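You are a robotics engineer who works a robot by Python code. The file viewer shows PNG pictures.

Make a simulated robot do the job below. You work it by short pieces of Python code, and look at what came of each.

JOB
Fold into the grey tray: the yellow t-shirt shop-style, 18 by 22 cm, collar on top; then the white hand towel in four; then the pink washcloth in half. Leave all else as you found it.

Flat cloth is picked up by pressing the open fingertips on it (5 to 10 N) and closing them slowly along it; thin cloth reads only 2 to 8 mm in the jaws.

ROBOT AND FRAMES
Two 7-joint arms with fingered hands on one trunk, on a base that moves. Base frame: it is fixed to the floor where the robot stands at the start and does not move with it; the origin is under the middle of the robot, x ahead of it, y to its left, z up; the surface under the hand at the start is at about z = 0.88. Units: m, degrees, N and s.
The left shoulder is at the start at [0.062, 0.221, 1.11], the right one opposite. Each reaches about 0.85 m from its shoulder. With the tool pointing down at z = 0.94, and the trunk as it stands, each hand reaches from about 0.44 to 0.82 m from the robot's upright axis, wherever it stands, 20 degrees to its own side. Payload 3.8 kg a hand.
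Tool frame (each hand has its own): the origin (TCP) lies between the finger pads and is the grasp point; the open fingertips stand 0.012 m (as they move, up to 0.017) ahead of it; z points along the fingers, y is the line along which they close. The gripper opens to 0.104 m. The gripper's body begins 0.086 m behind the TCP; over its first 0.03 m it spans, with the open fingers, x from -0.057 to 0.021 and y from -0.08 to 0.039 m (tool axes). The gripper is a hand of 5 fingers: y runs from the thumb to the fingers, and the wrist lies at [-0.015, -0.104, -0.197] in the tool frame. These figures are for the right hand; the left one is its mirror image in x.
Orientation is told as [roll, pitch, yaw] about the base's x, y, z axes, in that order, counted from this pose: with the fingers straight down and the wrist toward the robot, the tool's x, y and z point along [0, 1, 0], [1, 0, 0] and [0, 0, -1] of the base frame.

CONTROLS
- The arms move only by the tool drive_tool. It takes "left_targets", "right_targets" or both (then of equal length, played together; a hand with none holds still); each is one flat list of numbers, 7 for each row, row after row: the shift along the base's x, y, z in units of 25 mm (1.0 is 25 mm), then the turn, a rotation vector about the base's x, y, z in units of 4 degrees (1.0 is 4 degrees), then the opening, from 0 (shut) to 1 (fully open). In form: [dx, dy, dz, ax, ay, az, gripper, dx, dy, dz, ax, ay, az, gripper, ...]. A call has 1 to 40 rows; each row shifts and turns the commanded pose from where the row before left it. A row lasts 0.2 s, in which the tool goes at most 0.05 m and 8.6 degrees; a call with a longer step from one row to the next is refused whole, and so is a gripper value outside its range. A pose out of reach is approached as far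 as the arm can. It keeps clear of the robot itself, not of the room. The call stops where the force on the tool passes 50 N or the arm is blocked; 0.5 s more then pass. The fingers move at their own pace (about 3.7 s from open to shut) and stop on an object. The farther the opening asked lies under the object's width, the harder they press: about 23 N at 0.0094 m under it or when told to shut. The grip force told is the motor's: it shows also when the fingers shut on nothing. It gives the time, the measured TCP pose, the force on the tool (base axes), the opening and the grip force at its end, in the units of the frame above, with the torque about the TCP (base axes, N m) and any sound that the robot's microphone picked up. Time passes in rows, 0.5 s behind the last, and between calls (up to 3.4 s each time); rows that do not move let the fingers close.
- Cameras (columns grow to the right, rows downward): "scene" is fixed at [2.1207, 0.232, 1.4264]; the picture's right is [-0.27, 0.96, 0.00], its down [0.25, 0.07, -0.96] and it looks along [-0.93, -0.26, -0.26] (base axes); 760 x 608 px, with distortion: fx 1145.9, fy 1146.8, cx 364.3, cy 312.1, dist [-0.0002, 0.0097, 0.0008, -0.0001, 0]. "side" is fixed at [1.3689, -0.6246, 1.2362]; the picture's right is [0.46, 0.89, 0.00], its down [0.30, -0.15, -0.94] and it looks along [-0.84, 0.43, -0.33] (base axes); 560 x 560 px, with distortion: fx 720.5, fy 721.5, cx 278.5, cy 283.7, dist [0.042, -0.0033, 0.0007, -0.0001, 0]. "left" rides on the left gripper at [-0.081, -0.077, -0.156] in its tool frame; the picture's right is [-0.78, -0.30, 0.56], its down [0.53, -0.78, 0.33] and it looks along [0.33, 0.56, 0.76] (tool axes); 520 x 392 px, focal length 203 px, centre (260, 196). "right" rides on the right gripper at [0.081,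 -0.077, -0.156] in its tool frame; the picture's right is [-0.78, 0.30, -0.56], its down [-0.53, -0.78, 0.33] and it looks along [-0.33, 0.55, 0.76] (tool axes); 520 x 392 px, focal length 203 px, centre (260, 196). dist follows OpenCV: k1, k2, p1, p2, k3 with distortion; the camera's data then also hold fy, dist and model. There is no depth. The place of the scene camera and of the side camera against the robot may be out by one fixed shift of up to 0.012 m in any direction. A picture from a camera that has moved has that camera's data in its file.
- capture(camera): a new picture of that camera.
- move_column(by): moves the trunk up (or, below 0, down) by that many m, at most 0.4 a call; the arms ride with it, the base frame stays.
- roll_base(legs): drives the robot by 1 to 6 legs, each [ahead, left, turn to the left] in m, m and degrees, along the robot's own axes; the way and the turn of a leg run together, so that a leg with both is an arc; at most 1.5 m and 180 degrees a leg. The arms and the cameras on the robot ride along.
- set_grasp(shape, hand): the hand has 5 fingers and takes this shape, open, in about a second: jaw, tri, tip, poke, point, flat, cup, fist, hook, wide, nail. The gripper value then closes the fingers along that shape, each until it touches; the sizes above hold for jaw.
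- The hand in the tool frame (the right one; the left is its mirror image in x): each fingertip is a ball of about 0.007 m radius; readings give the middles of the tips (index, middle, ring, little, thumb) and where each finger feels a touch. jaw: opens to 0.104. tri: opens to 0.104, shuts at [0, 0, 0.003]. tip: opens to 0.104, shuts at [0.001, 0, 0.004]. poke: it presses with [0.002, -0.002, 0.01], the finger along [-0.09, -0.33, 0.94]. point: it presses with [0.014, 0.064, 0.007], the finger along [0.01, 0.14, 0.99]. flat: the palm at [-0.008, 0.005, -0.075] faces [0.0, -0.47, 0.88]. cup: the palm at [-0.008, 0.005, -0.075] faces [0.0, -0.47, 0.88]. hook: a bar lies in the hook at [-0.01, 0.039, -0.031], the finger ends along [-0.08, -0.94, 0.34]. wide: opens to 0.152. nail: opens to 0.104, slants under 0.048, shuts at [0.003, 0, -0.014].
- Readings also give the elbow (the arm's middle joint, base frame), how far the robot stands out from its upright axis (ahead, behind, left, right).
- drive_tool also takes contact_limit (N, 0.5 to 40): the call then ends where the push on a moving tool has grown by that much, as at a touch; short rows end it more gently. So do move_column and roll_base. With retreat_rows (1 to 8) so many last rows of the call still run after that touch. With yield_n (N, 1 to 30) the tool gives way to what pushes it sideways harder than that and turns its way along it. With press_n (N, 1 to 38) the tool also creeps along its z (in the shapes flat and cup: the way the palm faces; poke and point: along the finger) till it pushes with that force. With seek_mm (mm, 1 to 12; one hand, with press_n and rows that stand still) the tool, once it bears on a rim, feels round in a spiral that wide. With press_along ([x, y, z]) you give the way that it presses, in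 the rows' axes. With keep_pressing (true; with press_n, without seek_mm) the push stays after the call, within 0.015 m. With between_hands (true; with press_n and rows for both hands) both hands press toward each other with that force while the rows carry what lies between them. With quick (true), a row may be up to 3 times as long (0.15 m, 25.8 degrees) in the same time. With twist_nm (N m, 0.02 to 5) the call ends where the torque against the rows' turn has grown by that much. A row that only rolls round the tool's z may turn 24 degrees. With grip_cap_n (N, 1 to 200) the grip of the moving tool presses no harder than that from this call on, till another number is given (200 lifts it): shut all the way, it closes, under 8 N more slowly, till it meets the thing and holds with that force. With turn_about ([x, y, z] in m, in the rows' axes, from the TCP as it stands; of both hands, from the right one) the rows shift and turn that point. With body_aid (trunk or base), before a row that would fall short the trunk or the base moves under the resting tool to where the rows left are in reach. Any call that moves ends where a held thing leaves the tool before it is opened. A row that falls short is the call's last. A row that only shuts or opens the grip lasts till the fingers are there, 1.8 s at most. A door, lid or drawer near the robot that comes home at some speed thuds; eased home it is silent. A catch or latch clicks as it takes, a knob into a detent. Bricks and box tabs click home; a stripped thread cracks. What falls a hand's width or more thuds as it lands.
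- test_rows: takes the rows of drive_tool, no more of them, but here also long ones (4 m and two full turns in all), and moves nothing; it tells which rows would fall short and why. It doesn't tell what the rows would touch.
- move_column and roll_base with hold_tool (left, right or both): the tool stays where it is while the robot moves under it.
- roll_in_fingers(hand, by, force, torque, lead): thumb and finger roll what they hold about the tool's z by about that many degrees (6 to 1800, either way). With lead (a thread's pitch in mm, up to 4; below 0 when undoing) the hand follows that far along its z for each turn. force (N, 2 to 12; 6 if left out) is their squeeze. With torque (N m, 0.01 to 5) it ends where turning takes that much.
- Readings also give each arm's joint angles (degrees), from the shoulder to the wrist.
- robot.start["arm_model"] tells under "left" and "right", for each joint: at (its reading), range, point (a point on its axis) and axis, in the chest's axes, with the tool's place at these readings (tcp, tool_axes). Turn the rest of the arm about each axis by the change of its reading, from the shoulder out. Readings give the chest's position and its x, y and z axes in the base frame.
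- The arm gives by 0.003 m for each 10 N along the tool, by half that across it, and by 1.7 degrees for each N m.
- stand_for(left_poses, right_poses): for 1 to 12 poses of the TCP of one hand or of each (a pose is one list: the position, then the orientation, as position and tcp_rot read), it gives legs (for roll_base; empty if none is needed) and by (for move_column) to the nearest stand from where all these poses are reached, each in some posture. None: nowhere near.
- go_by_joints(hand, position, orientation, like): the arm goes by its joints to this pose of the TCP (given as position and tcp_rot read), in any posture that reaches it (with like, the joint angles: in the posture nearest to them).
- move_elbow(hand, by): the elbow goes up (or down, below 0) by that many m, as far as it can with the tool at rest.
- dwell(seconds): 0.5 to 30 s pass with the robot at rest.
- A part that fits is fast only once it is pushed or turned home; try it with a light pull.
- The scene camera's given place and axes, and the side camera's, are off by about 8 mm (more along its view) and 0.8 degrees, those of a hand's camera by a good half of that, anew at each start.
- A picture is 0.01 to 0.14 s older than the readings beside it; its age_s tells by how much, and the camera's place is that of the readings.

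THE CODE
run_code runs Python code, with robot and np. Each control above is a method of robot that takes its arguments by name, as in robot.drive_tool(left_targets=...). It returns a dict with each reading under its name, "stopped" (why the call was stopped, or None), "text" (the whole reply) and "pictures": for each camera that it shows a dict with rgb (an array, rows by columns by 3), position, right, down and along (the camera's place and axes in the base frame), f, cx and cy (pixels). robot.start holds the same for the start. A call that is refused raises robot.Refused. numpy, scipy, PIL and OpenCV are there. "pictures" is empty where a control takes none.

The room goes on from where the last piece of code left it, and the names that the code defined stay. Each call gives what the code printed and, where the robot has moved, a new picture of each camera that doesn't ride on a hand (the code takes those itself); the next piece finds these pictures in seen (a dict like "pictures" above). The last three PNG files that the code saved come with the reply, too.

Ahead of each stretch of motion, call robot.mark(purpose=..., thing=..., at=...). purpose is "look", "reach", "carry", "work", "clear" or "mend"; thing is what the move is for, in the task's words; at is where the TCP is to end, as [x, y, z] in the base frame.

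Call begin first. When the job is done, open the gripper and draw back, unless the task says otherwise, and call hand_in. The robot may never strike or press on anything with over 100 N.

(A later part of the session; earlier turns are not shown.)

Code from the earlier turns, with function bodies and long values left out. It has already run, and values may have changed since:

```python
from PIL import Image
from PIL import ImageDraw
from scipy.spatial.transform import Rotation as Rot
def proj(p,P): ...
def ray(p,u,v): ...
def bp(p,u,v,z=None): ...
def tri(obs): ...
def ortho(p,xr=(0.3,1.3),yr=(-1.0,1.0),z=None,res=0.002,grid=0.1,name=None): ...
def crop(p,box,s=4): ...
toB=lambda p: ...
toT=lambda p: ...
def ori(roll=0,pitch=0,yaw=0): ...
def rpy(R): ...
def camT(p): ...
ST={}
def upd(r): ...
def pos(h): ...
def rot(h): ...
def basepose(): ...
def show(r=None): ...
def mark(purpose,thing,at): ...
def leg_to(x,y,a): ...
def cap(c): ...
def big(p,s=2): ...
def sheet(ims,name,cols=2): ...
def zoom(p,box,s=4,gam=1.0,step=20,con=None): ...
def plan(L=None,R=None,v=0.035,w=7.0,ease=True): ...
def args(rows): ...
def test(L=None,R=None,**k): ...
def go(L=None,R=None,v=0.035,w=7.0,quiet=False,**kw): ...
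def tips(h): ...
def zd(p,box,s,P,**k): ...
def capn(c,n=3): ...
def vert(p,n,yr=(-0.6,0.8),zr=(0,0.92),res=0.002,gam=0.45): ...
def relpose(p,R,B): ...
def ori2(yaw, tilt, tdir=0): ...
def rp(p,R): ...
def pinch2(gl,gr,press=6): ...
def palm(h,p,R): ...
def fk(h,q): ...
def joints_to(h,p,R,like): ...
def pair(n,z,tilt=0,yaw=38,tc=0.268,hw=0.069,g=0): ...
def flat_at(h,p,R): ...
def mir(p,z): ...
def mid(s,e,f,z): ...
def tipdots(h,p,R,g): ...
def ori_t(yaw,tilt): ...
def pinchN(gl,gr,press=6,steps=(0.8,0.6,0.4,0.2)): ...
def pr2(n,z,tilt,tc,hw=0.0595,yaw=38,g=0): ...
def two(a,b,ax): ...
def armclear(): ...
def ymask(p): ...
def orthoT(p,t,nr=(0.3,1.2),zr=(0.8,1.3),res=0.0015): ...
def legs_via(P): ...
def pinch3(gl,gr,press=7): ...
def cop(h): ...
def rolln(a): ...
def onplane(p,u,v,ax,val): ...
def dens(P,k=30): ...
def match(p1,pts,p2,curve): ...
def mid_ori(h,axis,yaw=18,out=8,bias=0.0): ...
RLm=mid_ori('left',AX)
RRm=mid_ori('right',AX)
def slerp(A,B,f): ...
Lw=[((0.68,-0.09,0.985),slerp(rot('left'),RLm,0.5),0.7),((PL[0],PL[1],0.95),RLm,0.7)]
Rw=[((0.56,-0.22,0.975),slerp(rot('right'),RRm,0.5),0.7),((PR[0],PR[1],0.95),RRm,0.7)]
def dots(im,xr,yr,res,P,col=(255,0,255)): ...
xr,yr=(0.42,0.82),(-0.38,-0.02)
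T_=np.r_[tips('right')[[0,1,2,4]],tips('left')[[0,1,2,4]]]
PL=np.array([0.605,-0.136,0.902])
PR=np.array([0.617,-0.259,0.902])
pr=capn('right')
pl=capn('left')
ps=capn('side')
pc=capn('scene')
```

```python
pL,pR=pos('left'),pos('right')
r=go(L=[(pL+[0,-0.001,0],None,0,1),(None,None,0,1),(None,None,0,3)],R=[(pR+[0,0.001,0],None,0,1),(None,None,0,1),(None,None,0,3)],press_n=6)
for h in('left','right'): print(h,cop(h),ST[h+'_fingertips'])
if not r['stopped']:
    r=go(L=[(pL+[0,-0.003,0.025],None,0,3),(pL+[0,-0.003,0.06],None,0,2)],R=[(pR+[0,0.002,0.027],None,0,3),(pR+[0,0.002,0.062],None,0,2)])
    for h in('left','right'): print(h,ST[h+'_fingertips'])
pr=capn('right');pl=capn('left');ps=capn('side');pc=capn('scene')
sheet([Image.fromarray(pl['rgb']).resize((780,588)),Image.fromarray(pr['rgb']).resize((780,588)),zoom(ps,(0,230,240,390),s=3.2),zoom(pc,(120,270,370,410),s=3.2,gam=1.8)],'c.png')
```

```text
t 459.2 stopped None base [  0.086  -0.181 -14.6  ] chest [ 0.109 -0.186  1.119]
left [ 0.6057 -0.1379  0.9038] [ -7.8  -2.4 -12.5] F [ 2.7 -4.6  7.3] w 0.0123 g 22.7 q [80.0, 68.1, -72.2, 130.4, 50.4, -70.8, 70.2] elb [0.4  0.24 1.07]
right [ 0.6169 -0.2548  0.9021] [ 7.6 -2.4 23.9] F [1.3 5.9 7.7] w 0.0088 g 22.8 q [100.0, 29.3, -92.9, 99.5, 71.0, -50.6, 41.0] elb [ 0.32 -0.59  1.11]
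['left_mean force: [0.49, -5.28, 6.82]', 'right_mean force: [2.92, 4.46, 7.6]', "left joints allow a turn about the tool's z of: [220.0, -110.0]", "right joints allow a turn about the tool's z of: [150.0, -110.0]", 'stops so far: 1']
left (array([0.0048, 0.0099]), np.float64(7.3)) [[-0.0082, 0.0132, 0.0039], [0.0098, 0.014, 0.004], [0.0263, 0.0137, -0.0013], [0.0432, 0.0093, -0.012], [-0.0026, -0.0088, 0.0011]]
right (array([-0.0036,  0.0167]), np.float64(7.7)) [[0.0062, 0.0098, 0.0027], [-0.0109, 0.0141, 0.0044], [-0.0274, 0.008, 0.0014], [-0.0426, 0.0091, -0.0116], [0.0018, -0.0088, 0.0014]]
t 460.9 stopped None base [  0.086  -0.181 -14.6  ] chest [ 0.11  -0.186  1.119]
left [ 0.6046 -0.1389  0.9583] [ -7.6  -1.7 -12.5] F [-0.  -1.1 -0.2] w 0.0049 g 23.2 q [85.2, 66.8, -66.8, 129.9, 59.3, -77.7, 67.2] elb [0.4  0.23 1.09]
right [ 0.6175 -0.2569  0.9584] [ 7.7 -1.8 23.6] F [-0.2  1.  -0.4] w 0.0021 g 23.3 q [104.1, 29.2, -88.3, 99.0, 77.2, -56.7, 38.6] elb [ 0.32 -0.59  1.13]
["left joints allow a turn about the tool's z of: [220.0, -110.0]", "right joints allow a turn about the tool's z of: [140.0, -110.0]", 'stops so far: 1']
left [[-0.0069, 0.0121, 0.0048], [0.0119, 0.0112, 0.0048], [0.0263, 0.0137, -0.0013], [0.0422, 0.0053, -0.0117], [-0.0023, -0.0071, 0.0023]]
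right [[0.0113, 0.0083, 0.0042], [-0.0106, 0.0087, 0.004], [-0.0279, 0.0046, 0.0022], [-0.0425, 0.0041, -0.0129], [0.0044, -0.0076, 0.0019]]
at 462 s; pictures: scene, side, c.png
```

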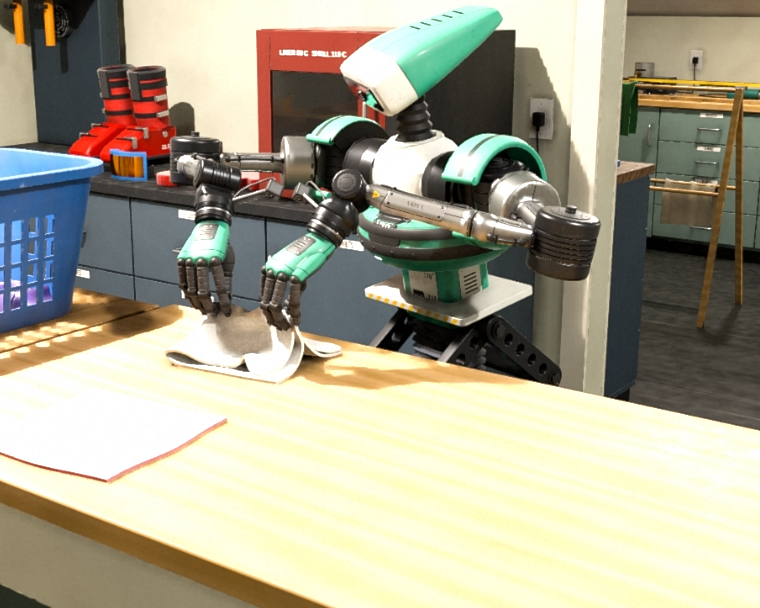

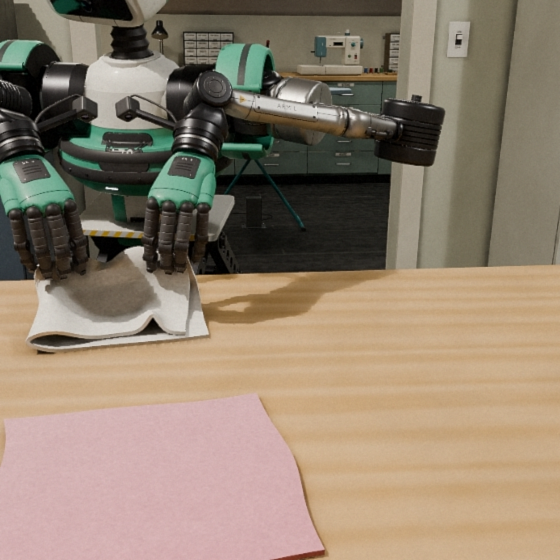

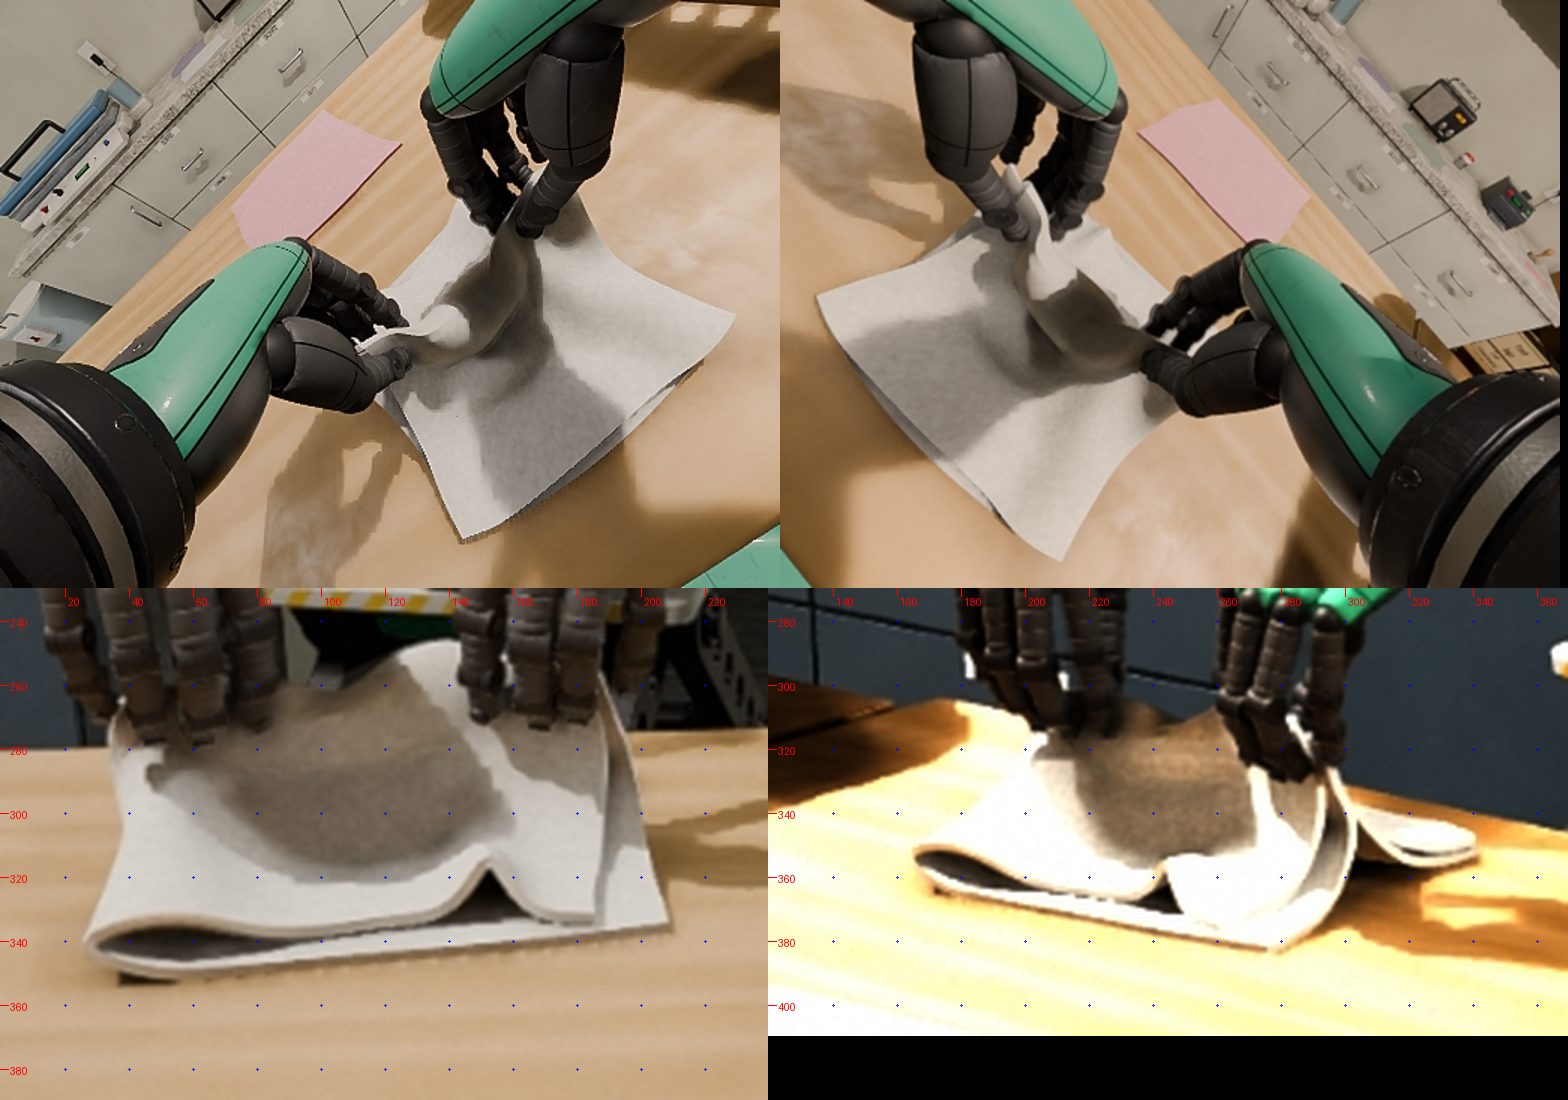

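```python
def pair(c,axis,hw=0.0593,yaw=18,out=8,tilt=0,g=0):
    Z=Rot.from_euler('z',axis,degrees=True).as_matrix(); Tl=Rot.from_euler('y',-tilt,degrees=True).as_matrix()
    c=np.array(c,float)
    return (c+Z@[0,hw,0],Z@Tl@mid_ori('left',0,yaw,out),g),(c-Z@[0,hw,0],Z@Tl@mid_ori('right',0,yaw,out),g)
c0=(pos('left')+pos('right'))/2; print(c0,np.linalg.norm(pos('left')-pos('right')))
Ws=[pair((c0[0],c0[1],1.02),5.8,0.0592),pair((0.575,-0.24,1.11),-14.6,0.0592)]
Lw=[w[0] for w in Ws];Rw=[w[1] for w in Ws]
test(L=Lw,R=Rw)
mark('carry','white hand towel',Rw[-1][0])
r=go(L=Lw,R=Rw,v=0.022,w=4)
pr=capn('right');pl=capn('left');ps=capn('side');pc=capn('scene')
sheet([Image.fromarray(pl['rgb']).resize((780,588)),Image.fromarray(pr['rgb']).resize((780,588)),zoom(ps,(0,130,240,330),s=3.2),zoom(pc,(120,180,370,380),s=3.2,gam=1.8)],'c.png')
```

```text
[ 0.6111 -0.1979  0.9584] 0.11862659904085597
6 rows: every row is in reach
left fingertips at the last pose, as now bent (base frame): [[0.485, -0.394, 1.106], [0.502, -0.38, 1.103], [0.517, -0.372, 1.107], [0.525, -0.355, 1.116], [0.479, -0.373, 1.108]]
right fingertips at the last pose, as now bent (base frame): [[0.43, -0.466, 1.106], [0.424, -0.487, 1.104], [0.415, -0.503, 1.105], [0.409, -0.518, 1.116], [0.413, -0.469, 1.108]]
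t 464.5 stopped None base [  0.086  -0.181 -14.6  ] chest [ 0.11  -0.186  1.118]
left [ 0.5899 -0.182   1.1106] [ -7.3  -1.8 -32.4] F [-0.6 -1.9  0. ] w 0.0035 g 22.5 q [101.3, 53.9, -56.7, 115.6, 82.9, -87.9, 44.9] elb [0.45 0.18 1.13]
right [ 0.5594 -0.2979  1.1097] [ 7.6 -1.5  3.1] F [ 0.   1.1 -0.5] w 0.0 g 23.0 q [122.6, 35.6, -81.5, 108.2, 85.0, -77.7, 61.1] elb [ 0.28 -0.61  1.21]
["left joints allow a turn about the tool's z of: [140.0, -150.0]", "right joints allow a turn about the tool's z of: [130.0, -140.0]", 'stops so far: 1']
at 466 s; pictures: scene, side, c.png
```

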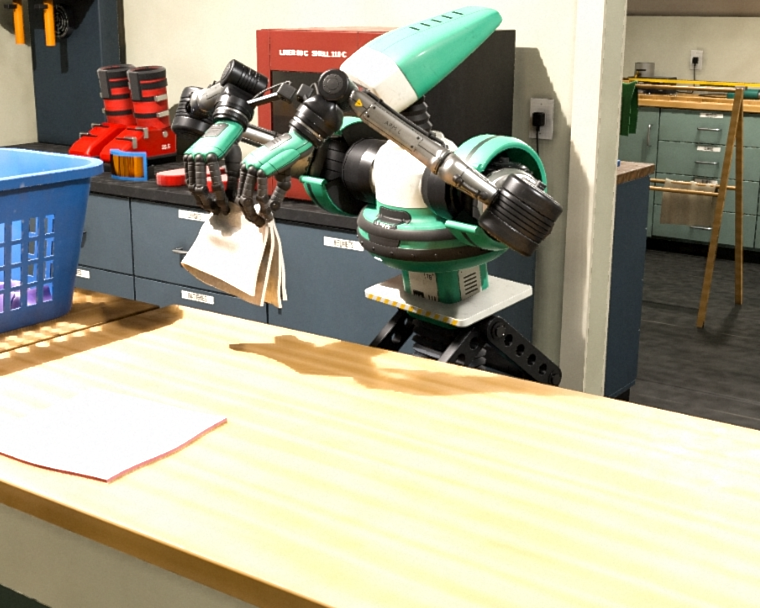

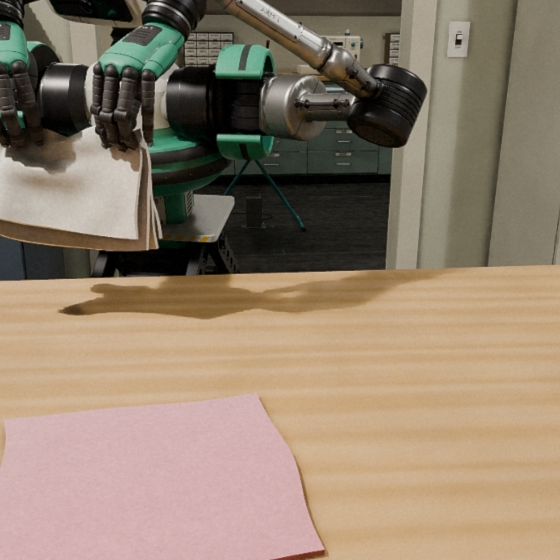

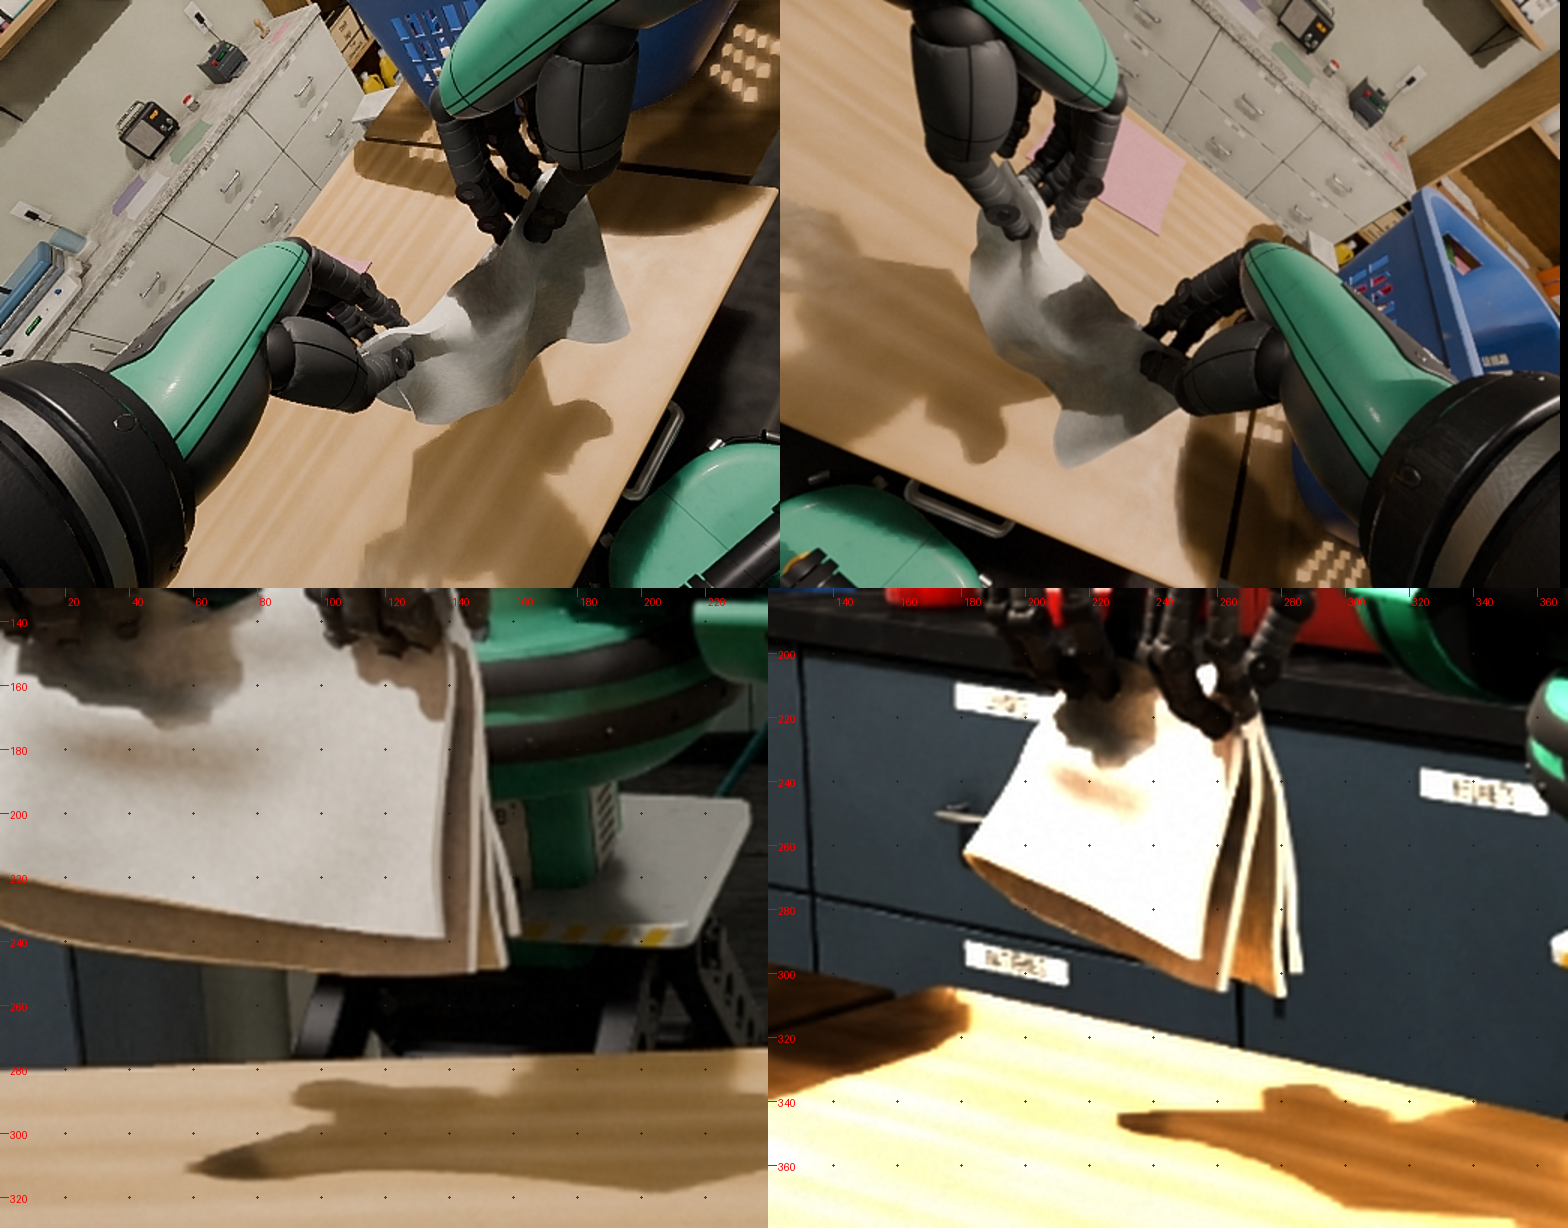

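```python
legs=legs_via([(0.11,0.3,0),(0.15,1.04,0)]); print(legs)
mark('carry','white hand towel',(0.64,1.045,1.11))
r=upd(robot.roll_base(legs=legs)); show()
pr=capn('right');pl=capn('left')
xr,yr=(0.55,1.15),(0.88,1.3)
sheet([Image.fromarray(pl['rgb']).resize((780,588)),Image.fromarray(pr['rgb']).resize((780,588)),ortho(pl,xr,yr,z=0.885,res=0.0008,grid=0.05),ortho(pr,xr,yr,z=0.945,res=0.0008,grid=0.05)],'c.png')
```

```text
[[-0.03708696608122279, 0.48130178191516865, 14.600000000000001], [0.039999999999999994, 0.74, 0.0]]
t 473.4 stopped None base [ 0.163  1.044 -0.7  ] chest [0.187 1.044 1.118]
left [0.6507 1.1658 1.1096] [ -7.3  -1.8 -18.2] F [-0.2 -1.  -0.5] w 0.0032 g 22.9 q [101.2, 53.9, -56.7, 115.7, 82.8, -87.8, 45.0] elb [0.42 1.48 1.13]
right [0.6499 1.0469 1.1098] [ 7.6 -1.4 17.4] F [-0.4  0.9 -0.3] w 0.0 g 23.5 q [122.6, 35.5, -81.5, 108.1, 85.0, -77.7, 61.0] elb [0.46 0.67 1.21]
at 474 s; pictures: scene, side, c.png
```

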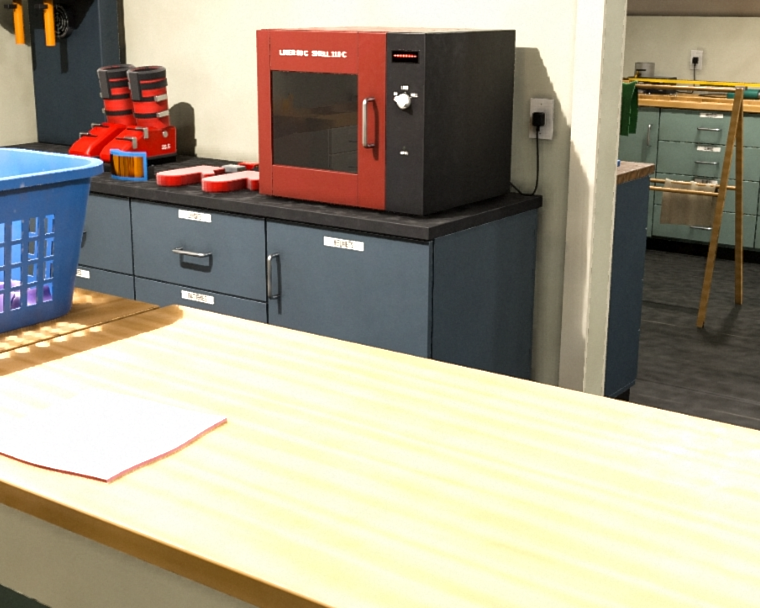

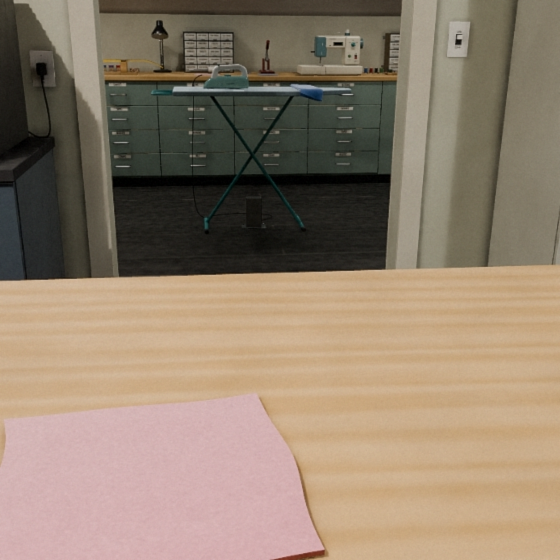

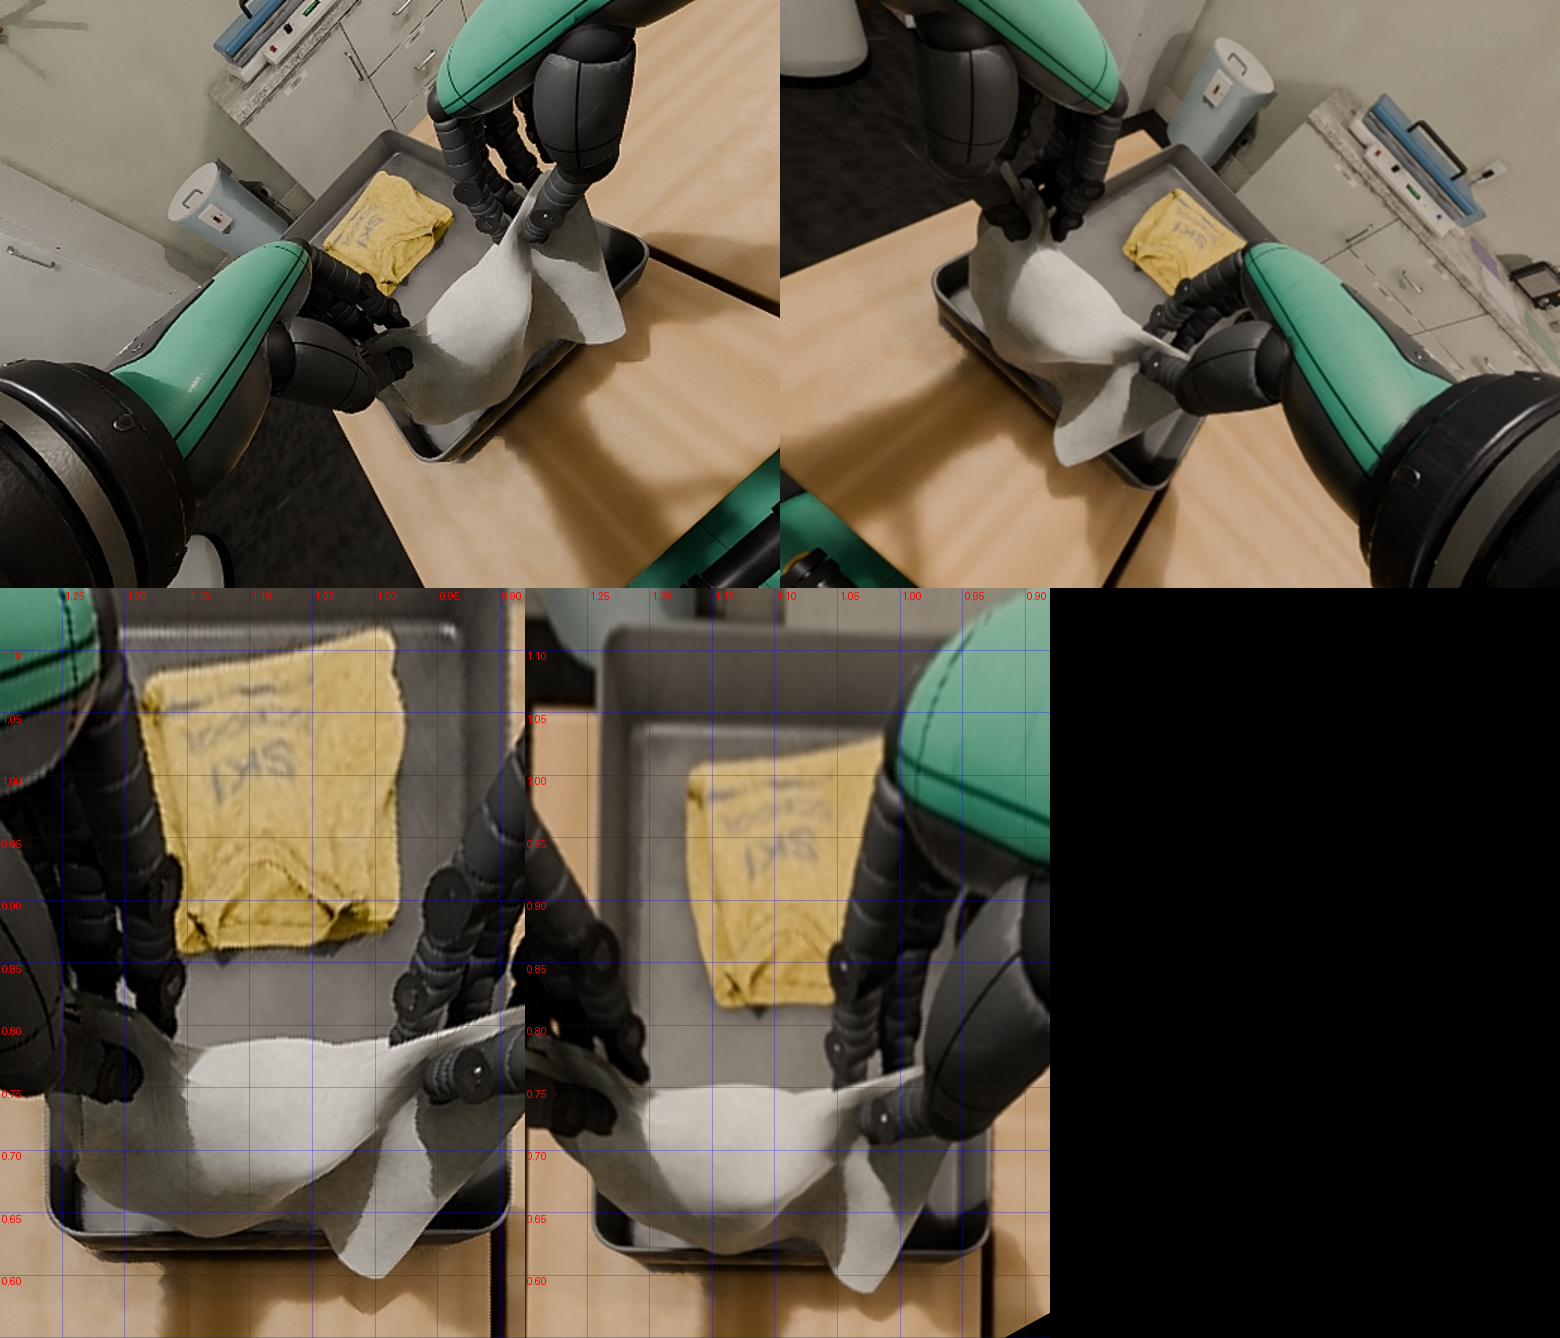

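```python
TC=1.086
Ws=[pair((0.70,TC,1.04),0,0.0592,tilt=-20),pair((0.712,TC,1.0),0,0.0592,tilt=-25),pair((0.75,TC,0.97),0,0.0592,tilt=-25),pair((0.782,TC,0.94),0,0.0592,tilt=-25),pair((0.793,TC,0.918),0,0.0592,tilt=-25)]
Lw=[w[0] for w in Ws];Rw=[w[1] for w in Ws]
test(L=Lw,R=Rw)
```

```text
10 rows: every row is in reach
left fingertips at the last pose, as now bent (base frame): [[1.145, 0.778, 0.912], [1.156, 0.796, 0.907], [1.169, 0.807, 0.908], [1.177, 0.825, 0.916], [1.135, 0.794, 0.921]]
right fingertips at the last pose, as now bent (base frame): [[1.11, 0.694, 0.913], [1.107, 0.674, 0.908], [1.102, 0.656, 0.909], [1.105, 0.638, 0.917], [1.095, 0.687, 0.919]]
at 474 s; pictures: scene, side
```

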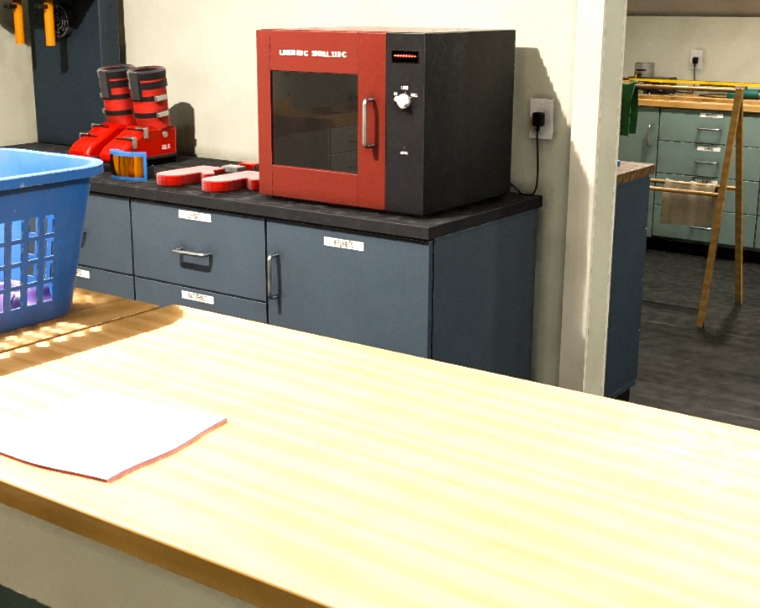

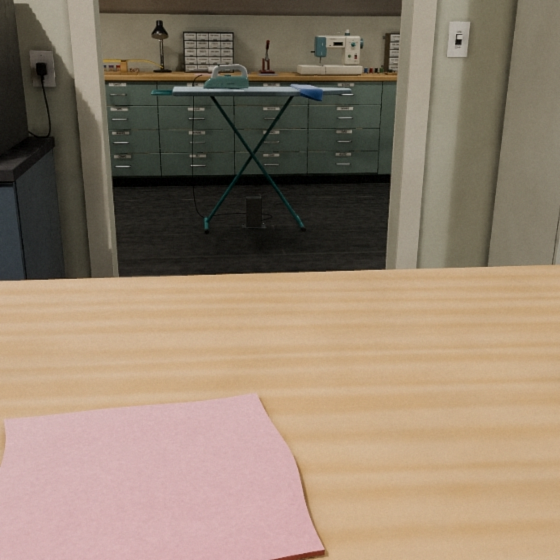

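```python
mark('carry','white hand towel',Rw[-1][0])
r=go(L=Lw[:3],R=Rw[:3],v=0.018,w=5)
armclear()
pr=capn('right');pl=capn('left')
xr,yr=(0.58,0.92),(0.90,1.27)
sheet([Image.fromarray(pl['rgb']).resize((780,588)),Image.fromarray(pr['rgb']).resize((780,588)),ortho(pl,xr,yr,z=0.895,res=0.0006,grid=0.05),ortho(pr,xr,yr,z=0.895,res=0.0006,grid=0.05)],'c.png')
```

```text
t 477.0 stopped None base [ 0.163  1.044 -0.7  ] chest [0.187 1.044 1.119]
left [0.7493 1.1448 0.9707] [-15.8  21.9 -19.6] F [-0.1 -2.1  1.2] w 0.001 g 23.1 q [92.6, 33.2, -65.6, 76.2, 84.5, -88.2, 29.5] elb [0.49 1.4  1.09]
right [0.7502 1.0263 0.97  ] [15.7 21.9 19.3] F [-0.2  1.5 -0.2] w 0.0 g 23.3 q [105.3, 22.3, -85.6, 69.4, 96.0, -77.5, 35.2] elb [0.5  0.74 1.14]
["left joints allow a turn about the tool's z of: [70.0, -90.0]", "right joints allow a turn about the tool's z of: [80.0, -70.0]", 'stops so far: 1']
('left', 'elbow', [0.488, 1.399, 1.088], 'wrist', [0.746, 1.218, 1.182], 'axis to rim', np.float64(0.199))
('right', 'elbow', [0.503, 0.736, 1.138], 'wrist', [0.747, 0.953, 1.181], 'axis to rim', np.float64(0.226))
at 477 s; pictures: scene, side, c.png
```

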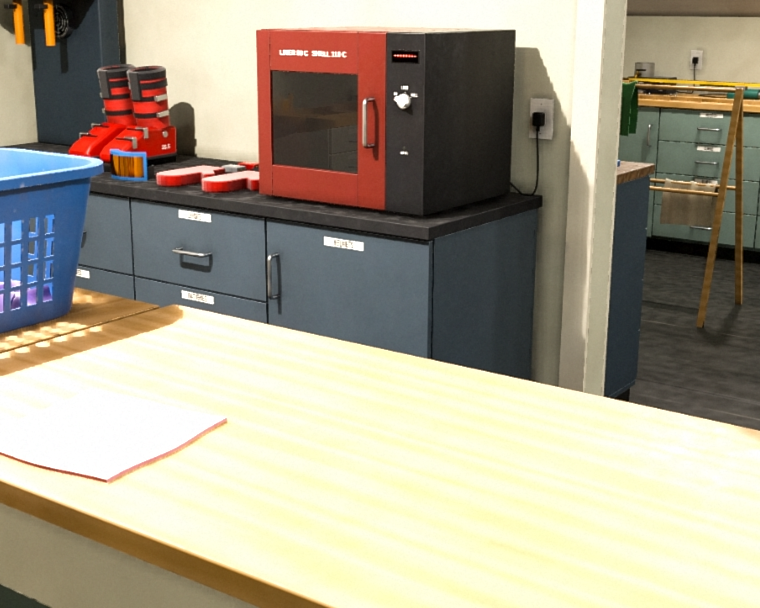

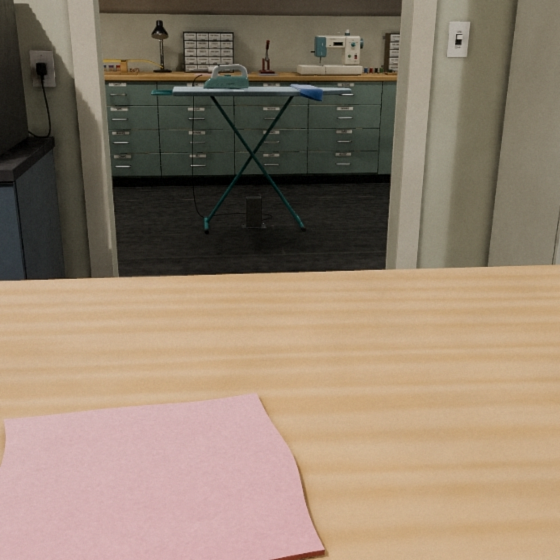

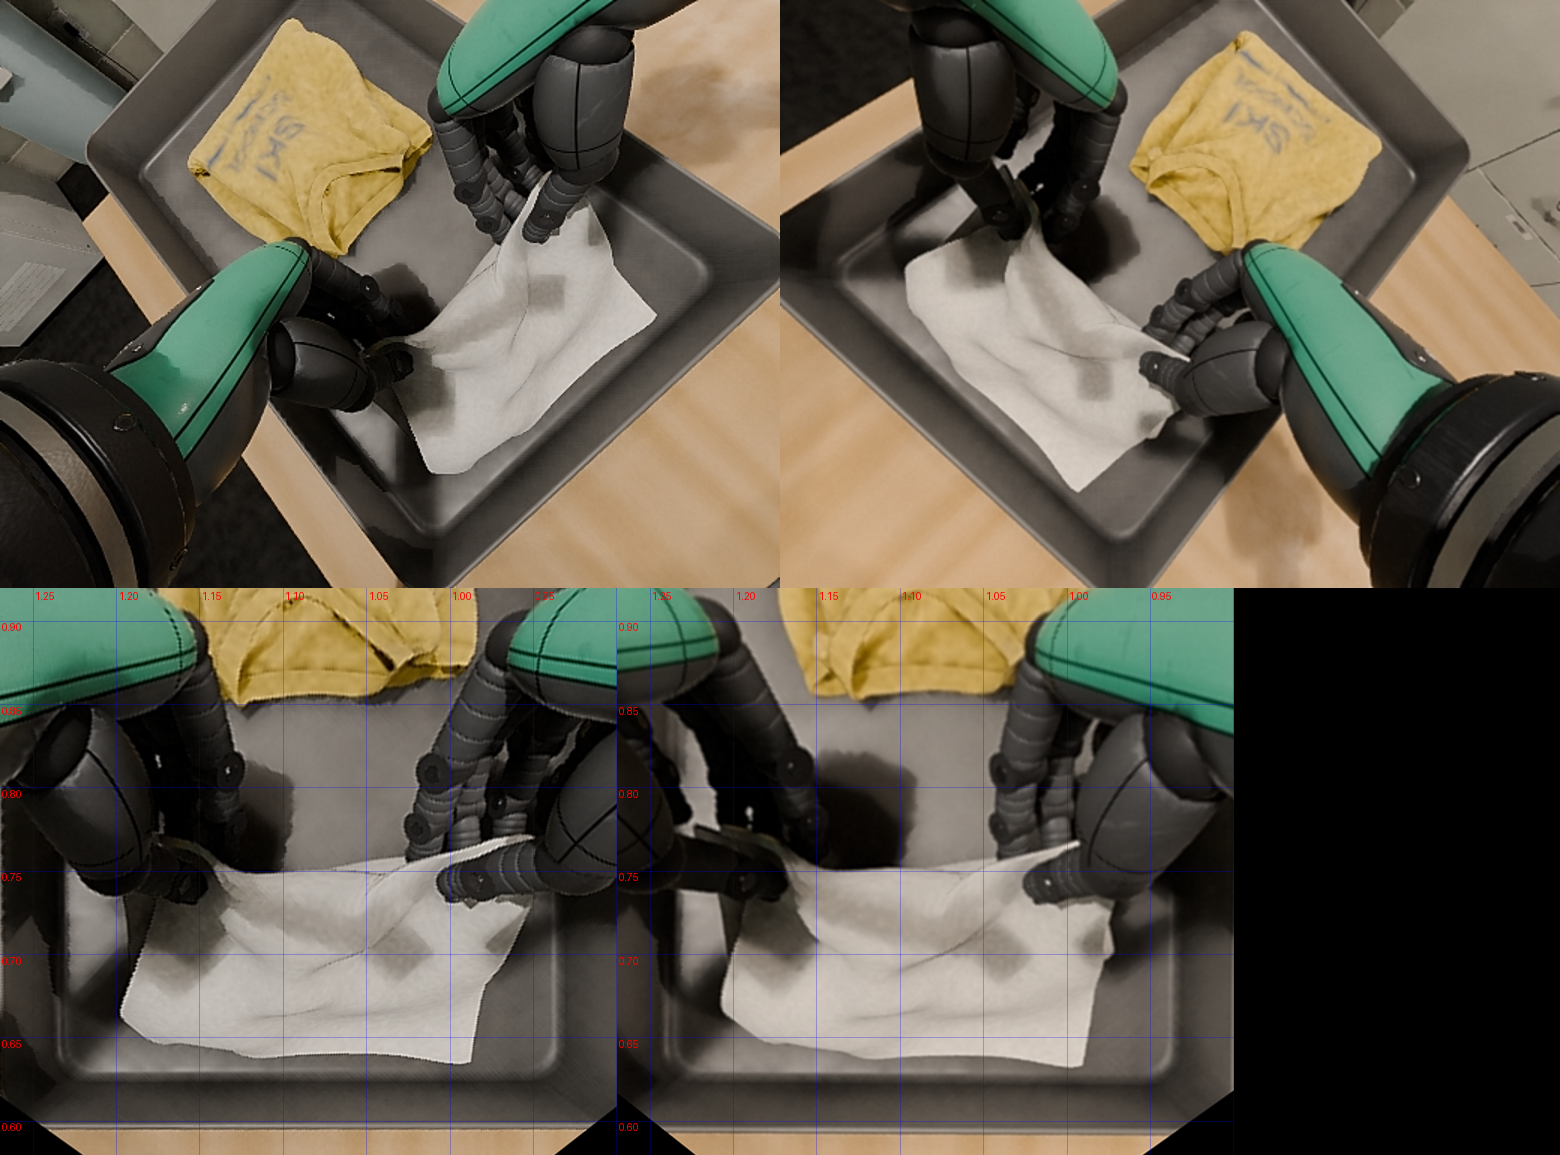

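```python
Ws=[pair((0.778,TC,0.942),0,0.0592,tilt=-25),pair((0.788,TC,0.921),0,0.0592,tilt=-27)]
r=go(L=[w[0] for w in Ws],R=[w[1] for w in Ws],v=0.015,w=5)
armclear()
pr=capn('right');pl=capn('left')
sheet([Image.fromarray(pl['rgb']).resize((780,588)),Image.fromarray(pr['rgb']).resize((780,588)),ortho(pl,xr,yr,z=0.90,res=0.0006,grid=0.05),ortho(pr,xr,yr,z=0.90,res=0.0006,grid=0.05)],'c.png')
```

```text
t 478.6 stopped None base [ 0.163  1.044 -0.7  ] chest [0.187 1.044 1.119]
left [0.7881 1.145  0.9205] [-16.3  24.  -19.4] F [ 0.2 -1.9  1. ] w 0.0007 g 23.2 q [91.4, 25.8, -68.5, 60.0, 83.7, -84.3, 21.2] elb [0.5  1.36 1.08]
right [0.7876 1.0272 0.9208] [16.3 24.1 19.5] F [-0.   1.7  0.3] w 0.0 g 23.2 q [100.6, 13.7, -85.7, 51.8, 95.7, -76.3, 25.6] elb [0.51 0.78 1.11]
["left joints allow a turn about the tool's z of: [50.0, -70.0]", "right joints allow a turn about the tool's z of: [50.0, -40.0]", 'stops so far: 1']
('left', 'elbow', [0.502, 1.364, 1.079], 'wrist', [0.793, 1.217, 1.132], 'axis to rim', np.float64(0.166))
('right', 'elbow', [0.514, 0.779, 1.114], 'wrist', [0.792, 0.955, 1.132], 'axis to rim', np.float64(0.183))
at 479 s; pictures: scene, side, c.png
```

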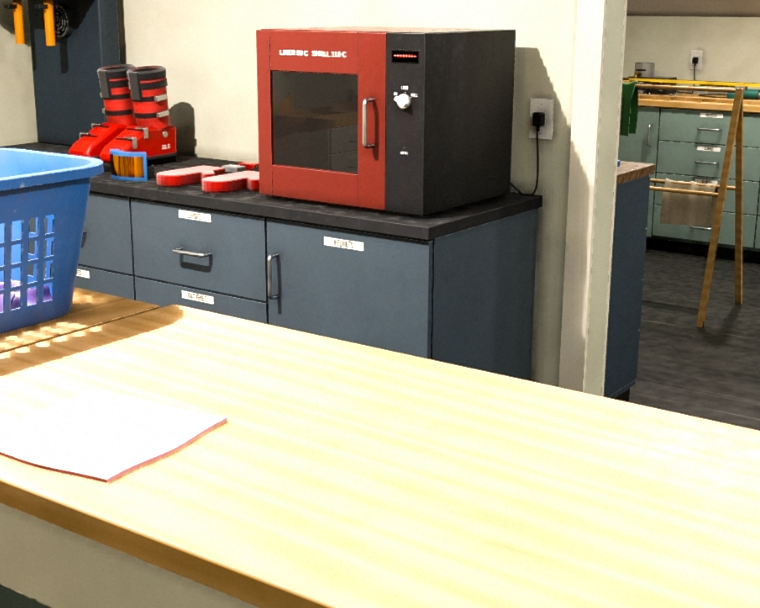

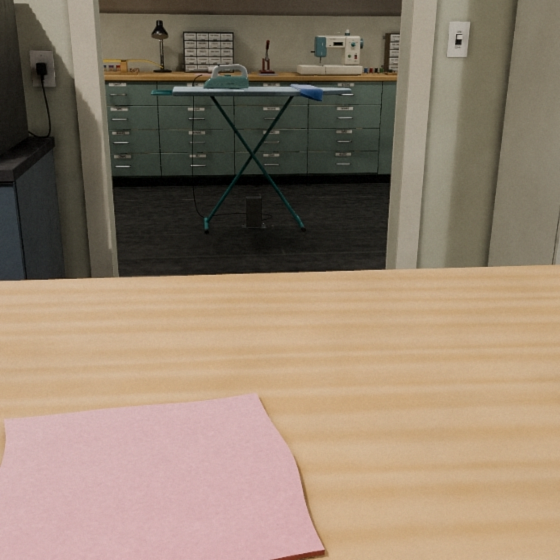

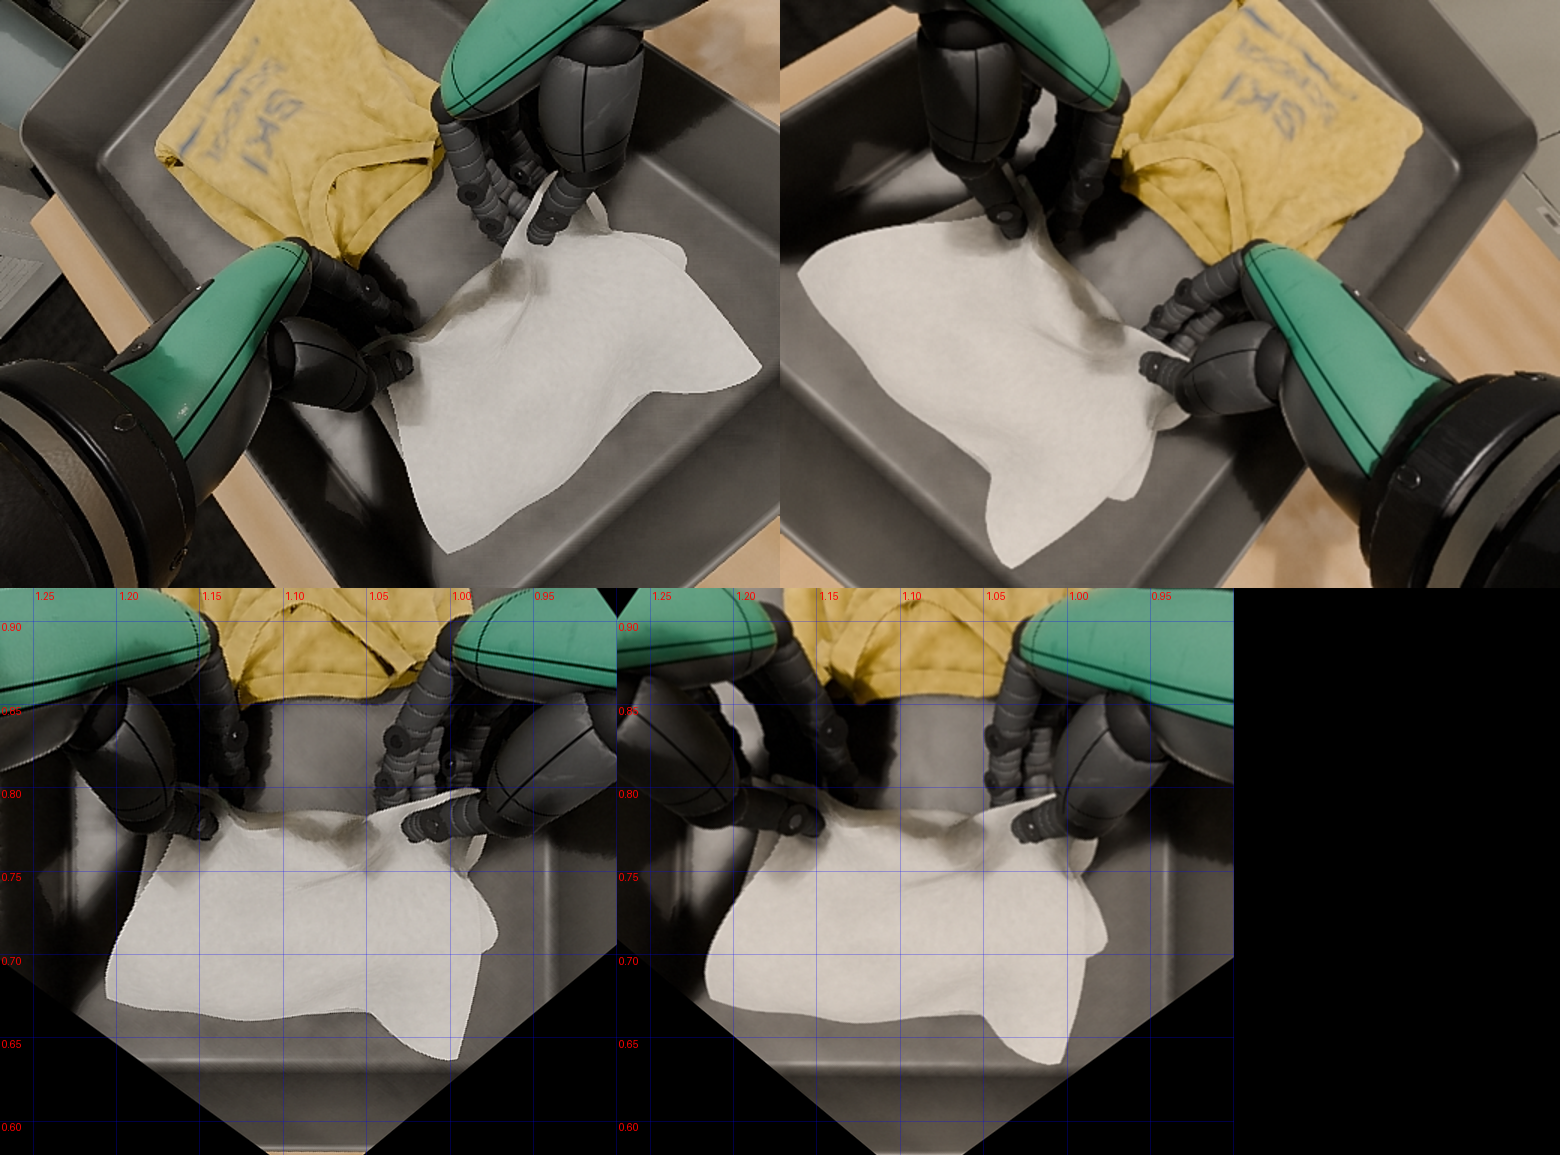

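```python
print(tri([(pl,762/1.5,367/1.5),(pr,231/1.5,569/1.5)]),tri([(pl,686/1.5,258/1.5),(pr,352/1.5,498/1.5)]),tri([(pl,449/1.5,553/1.5),(pr,18/1.5,273/1.5)]))
mark('clear','white hand towel',(0.79,1.027,1.02))
a=pair((0.79,TC,0.92),0,0.0592,tilt=-27,g=0.42); b=pair((0.80,TC,0.96),0,0.0592,tilt=-22,g=0.45); c=pair((0.79,TC,1.02),0,0.0592,tilt=-10,g=0.45)
r=go(L=[a[0]+(1,),a[0]+(2,),b[0]+(4,),c[0]+(3,)],R=[a[1]+(1,),a[1]+(2,),b[1]+(4,),c[1]+(3,)])
pr=capn('right');pl=capn('left')
sheet([Image.fromarray(pl['rgb']).resize((780,588)),Image.fromarray(pr['rgb']).resize((780,588)),ortho(pl,xr,yr,z=0.905,res=0.0006,grid=0.05),ortho(pr,xr,yr,z=0.905,res=0.0006,grid=0.05)],'c.png')
```

```text
(array([0.6555, 1.012 , 0.9292]), [0.0008820284996355314, 0.0008820284996354191]) (array([0.7072, 0.9765, 0.9024]), [0.0009108168420878044, 0.000910816842087777]) (array([0.6884, 1.1917, 0.9298]), [0.0002287533705273711, 0.00022875337052740273])
t 481.6 stopped None base [ 0.163  1.044 -0.7  ] chest [0.187 1.044 1.118]
left [0.7904 1.1446 1.0202] [-10.7   7.8 -18.1] F [-0.  -0.5  0.7] w 0.0444 g 0.0 q [97.4, 34.3, -66.1, 78.2, 78.6, -80.5, 28.3] elb [0.49 1.4  1.11]
right [0.7895 1.0262 1.02  ] [10.9  7.8 18.3] F [-0.2  0.2  0. ] w 0.0437 g 0.1 q [110.4, 23.6, -85.9, 72.0, 89.0, -70.4, 35.3] elb [0.5  0.73 1.16]
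["left joints allow a turn about the tool's z of: [70.0, -100.0]", "right joints allow a turn about the tool's z of: [80.0, -70.0]", 'stops so far: 1']
at 482 s; pictures: scene, side, c.png
```

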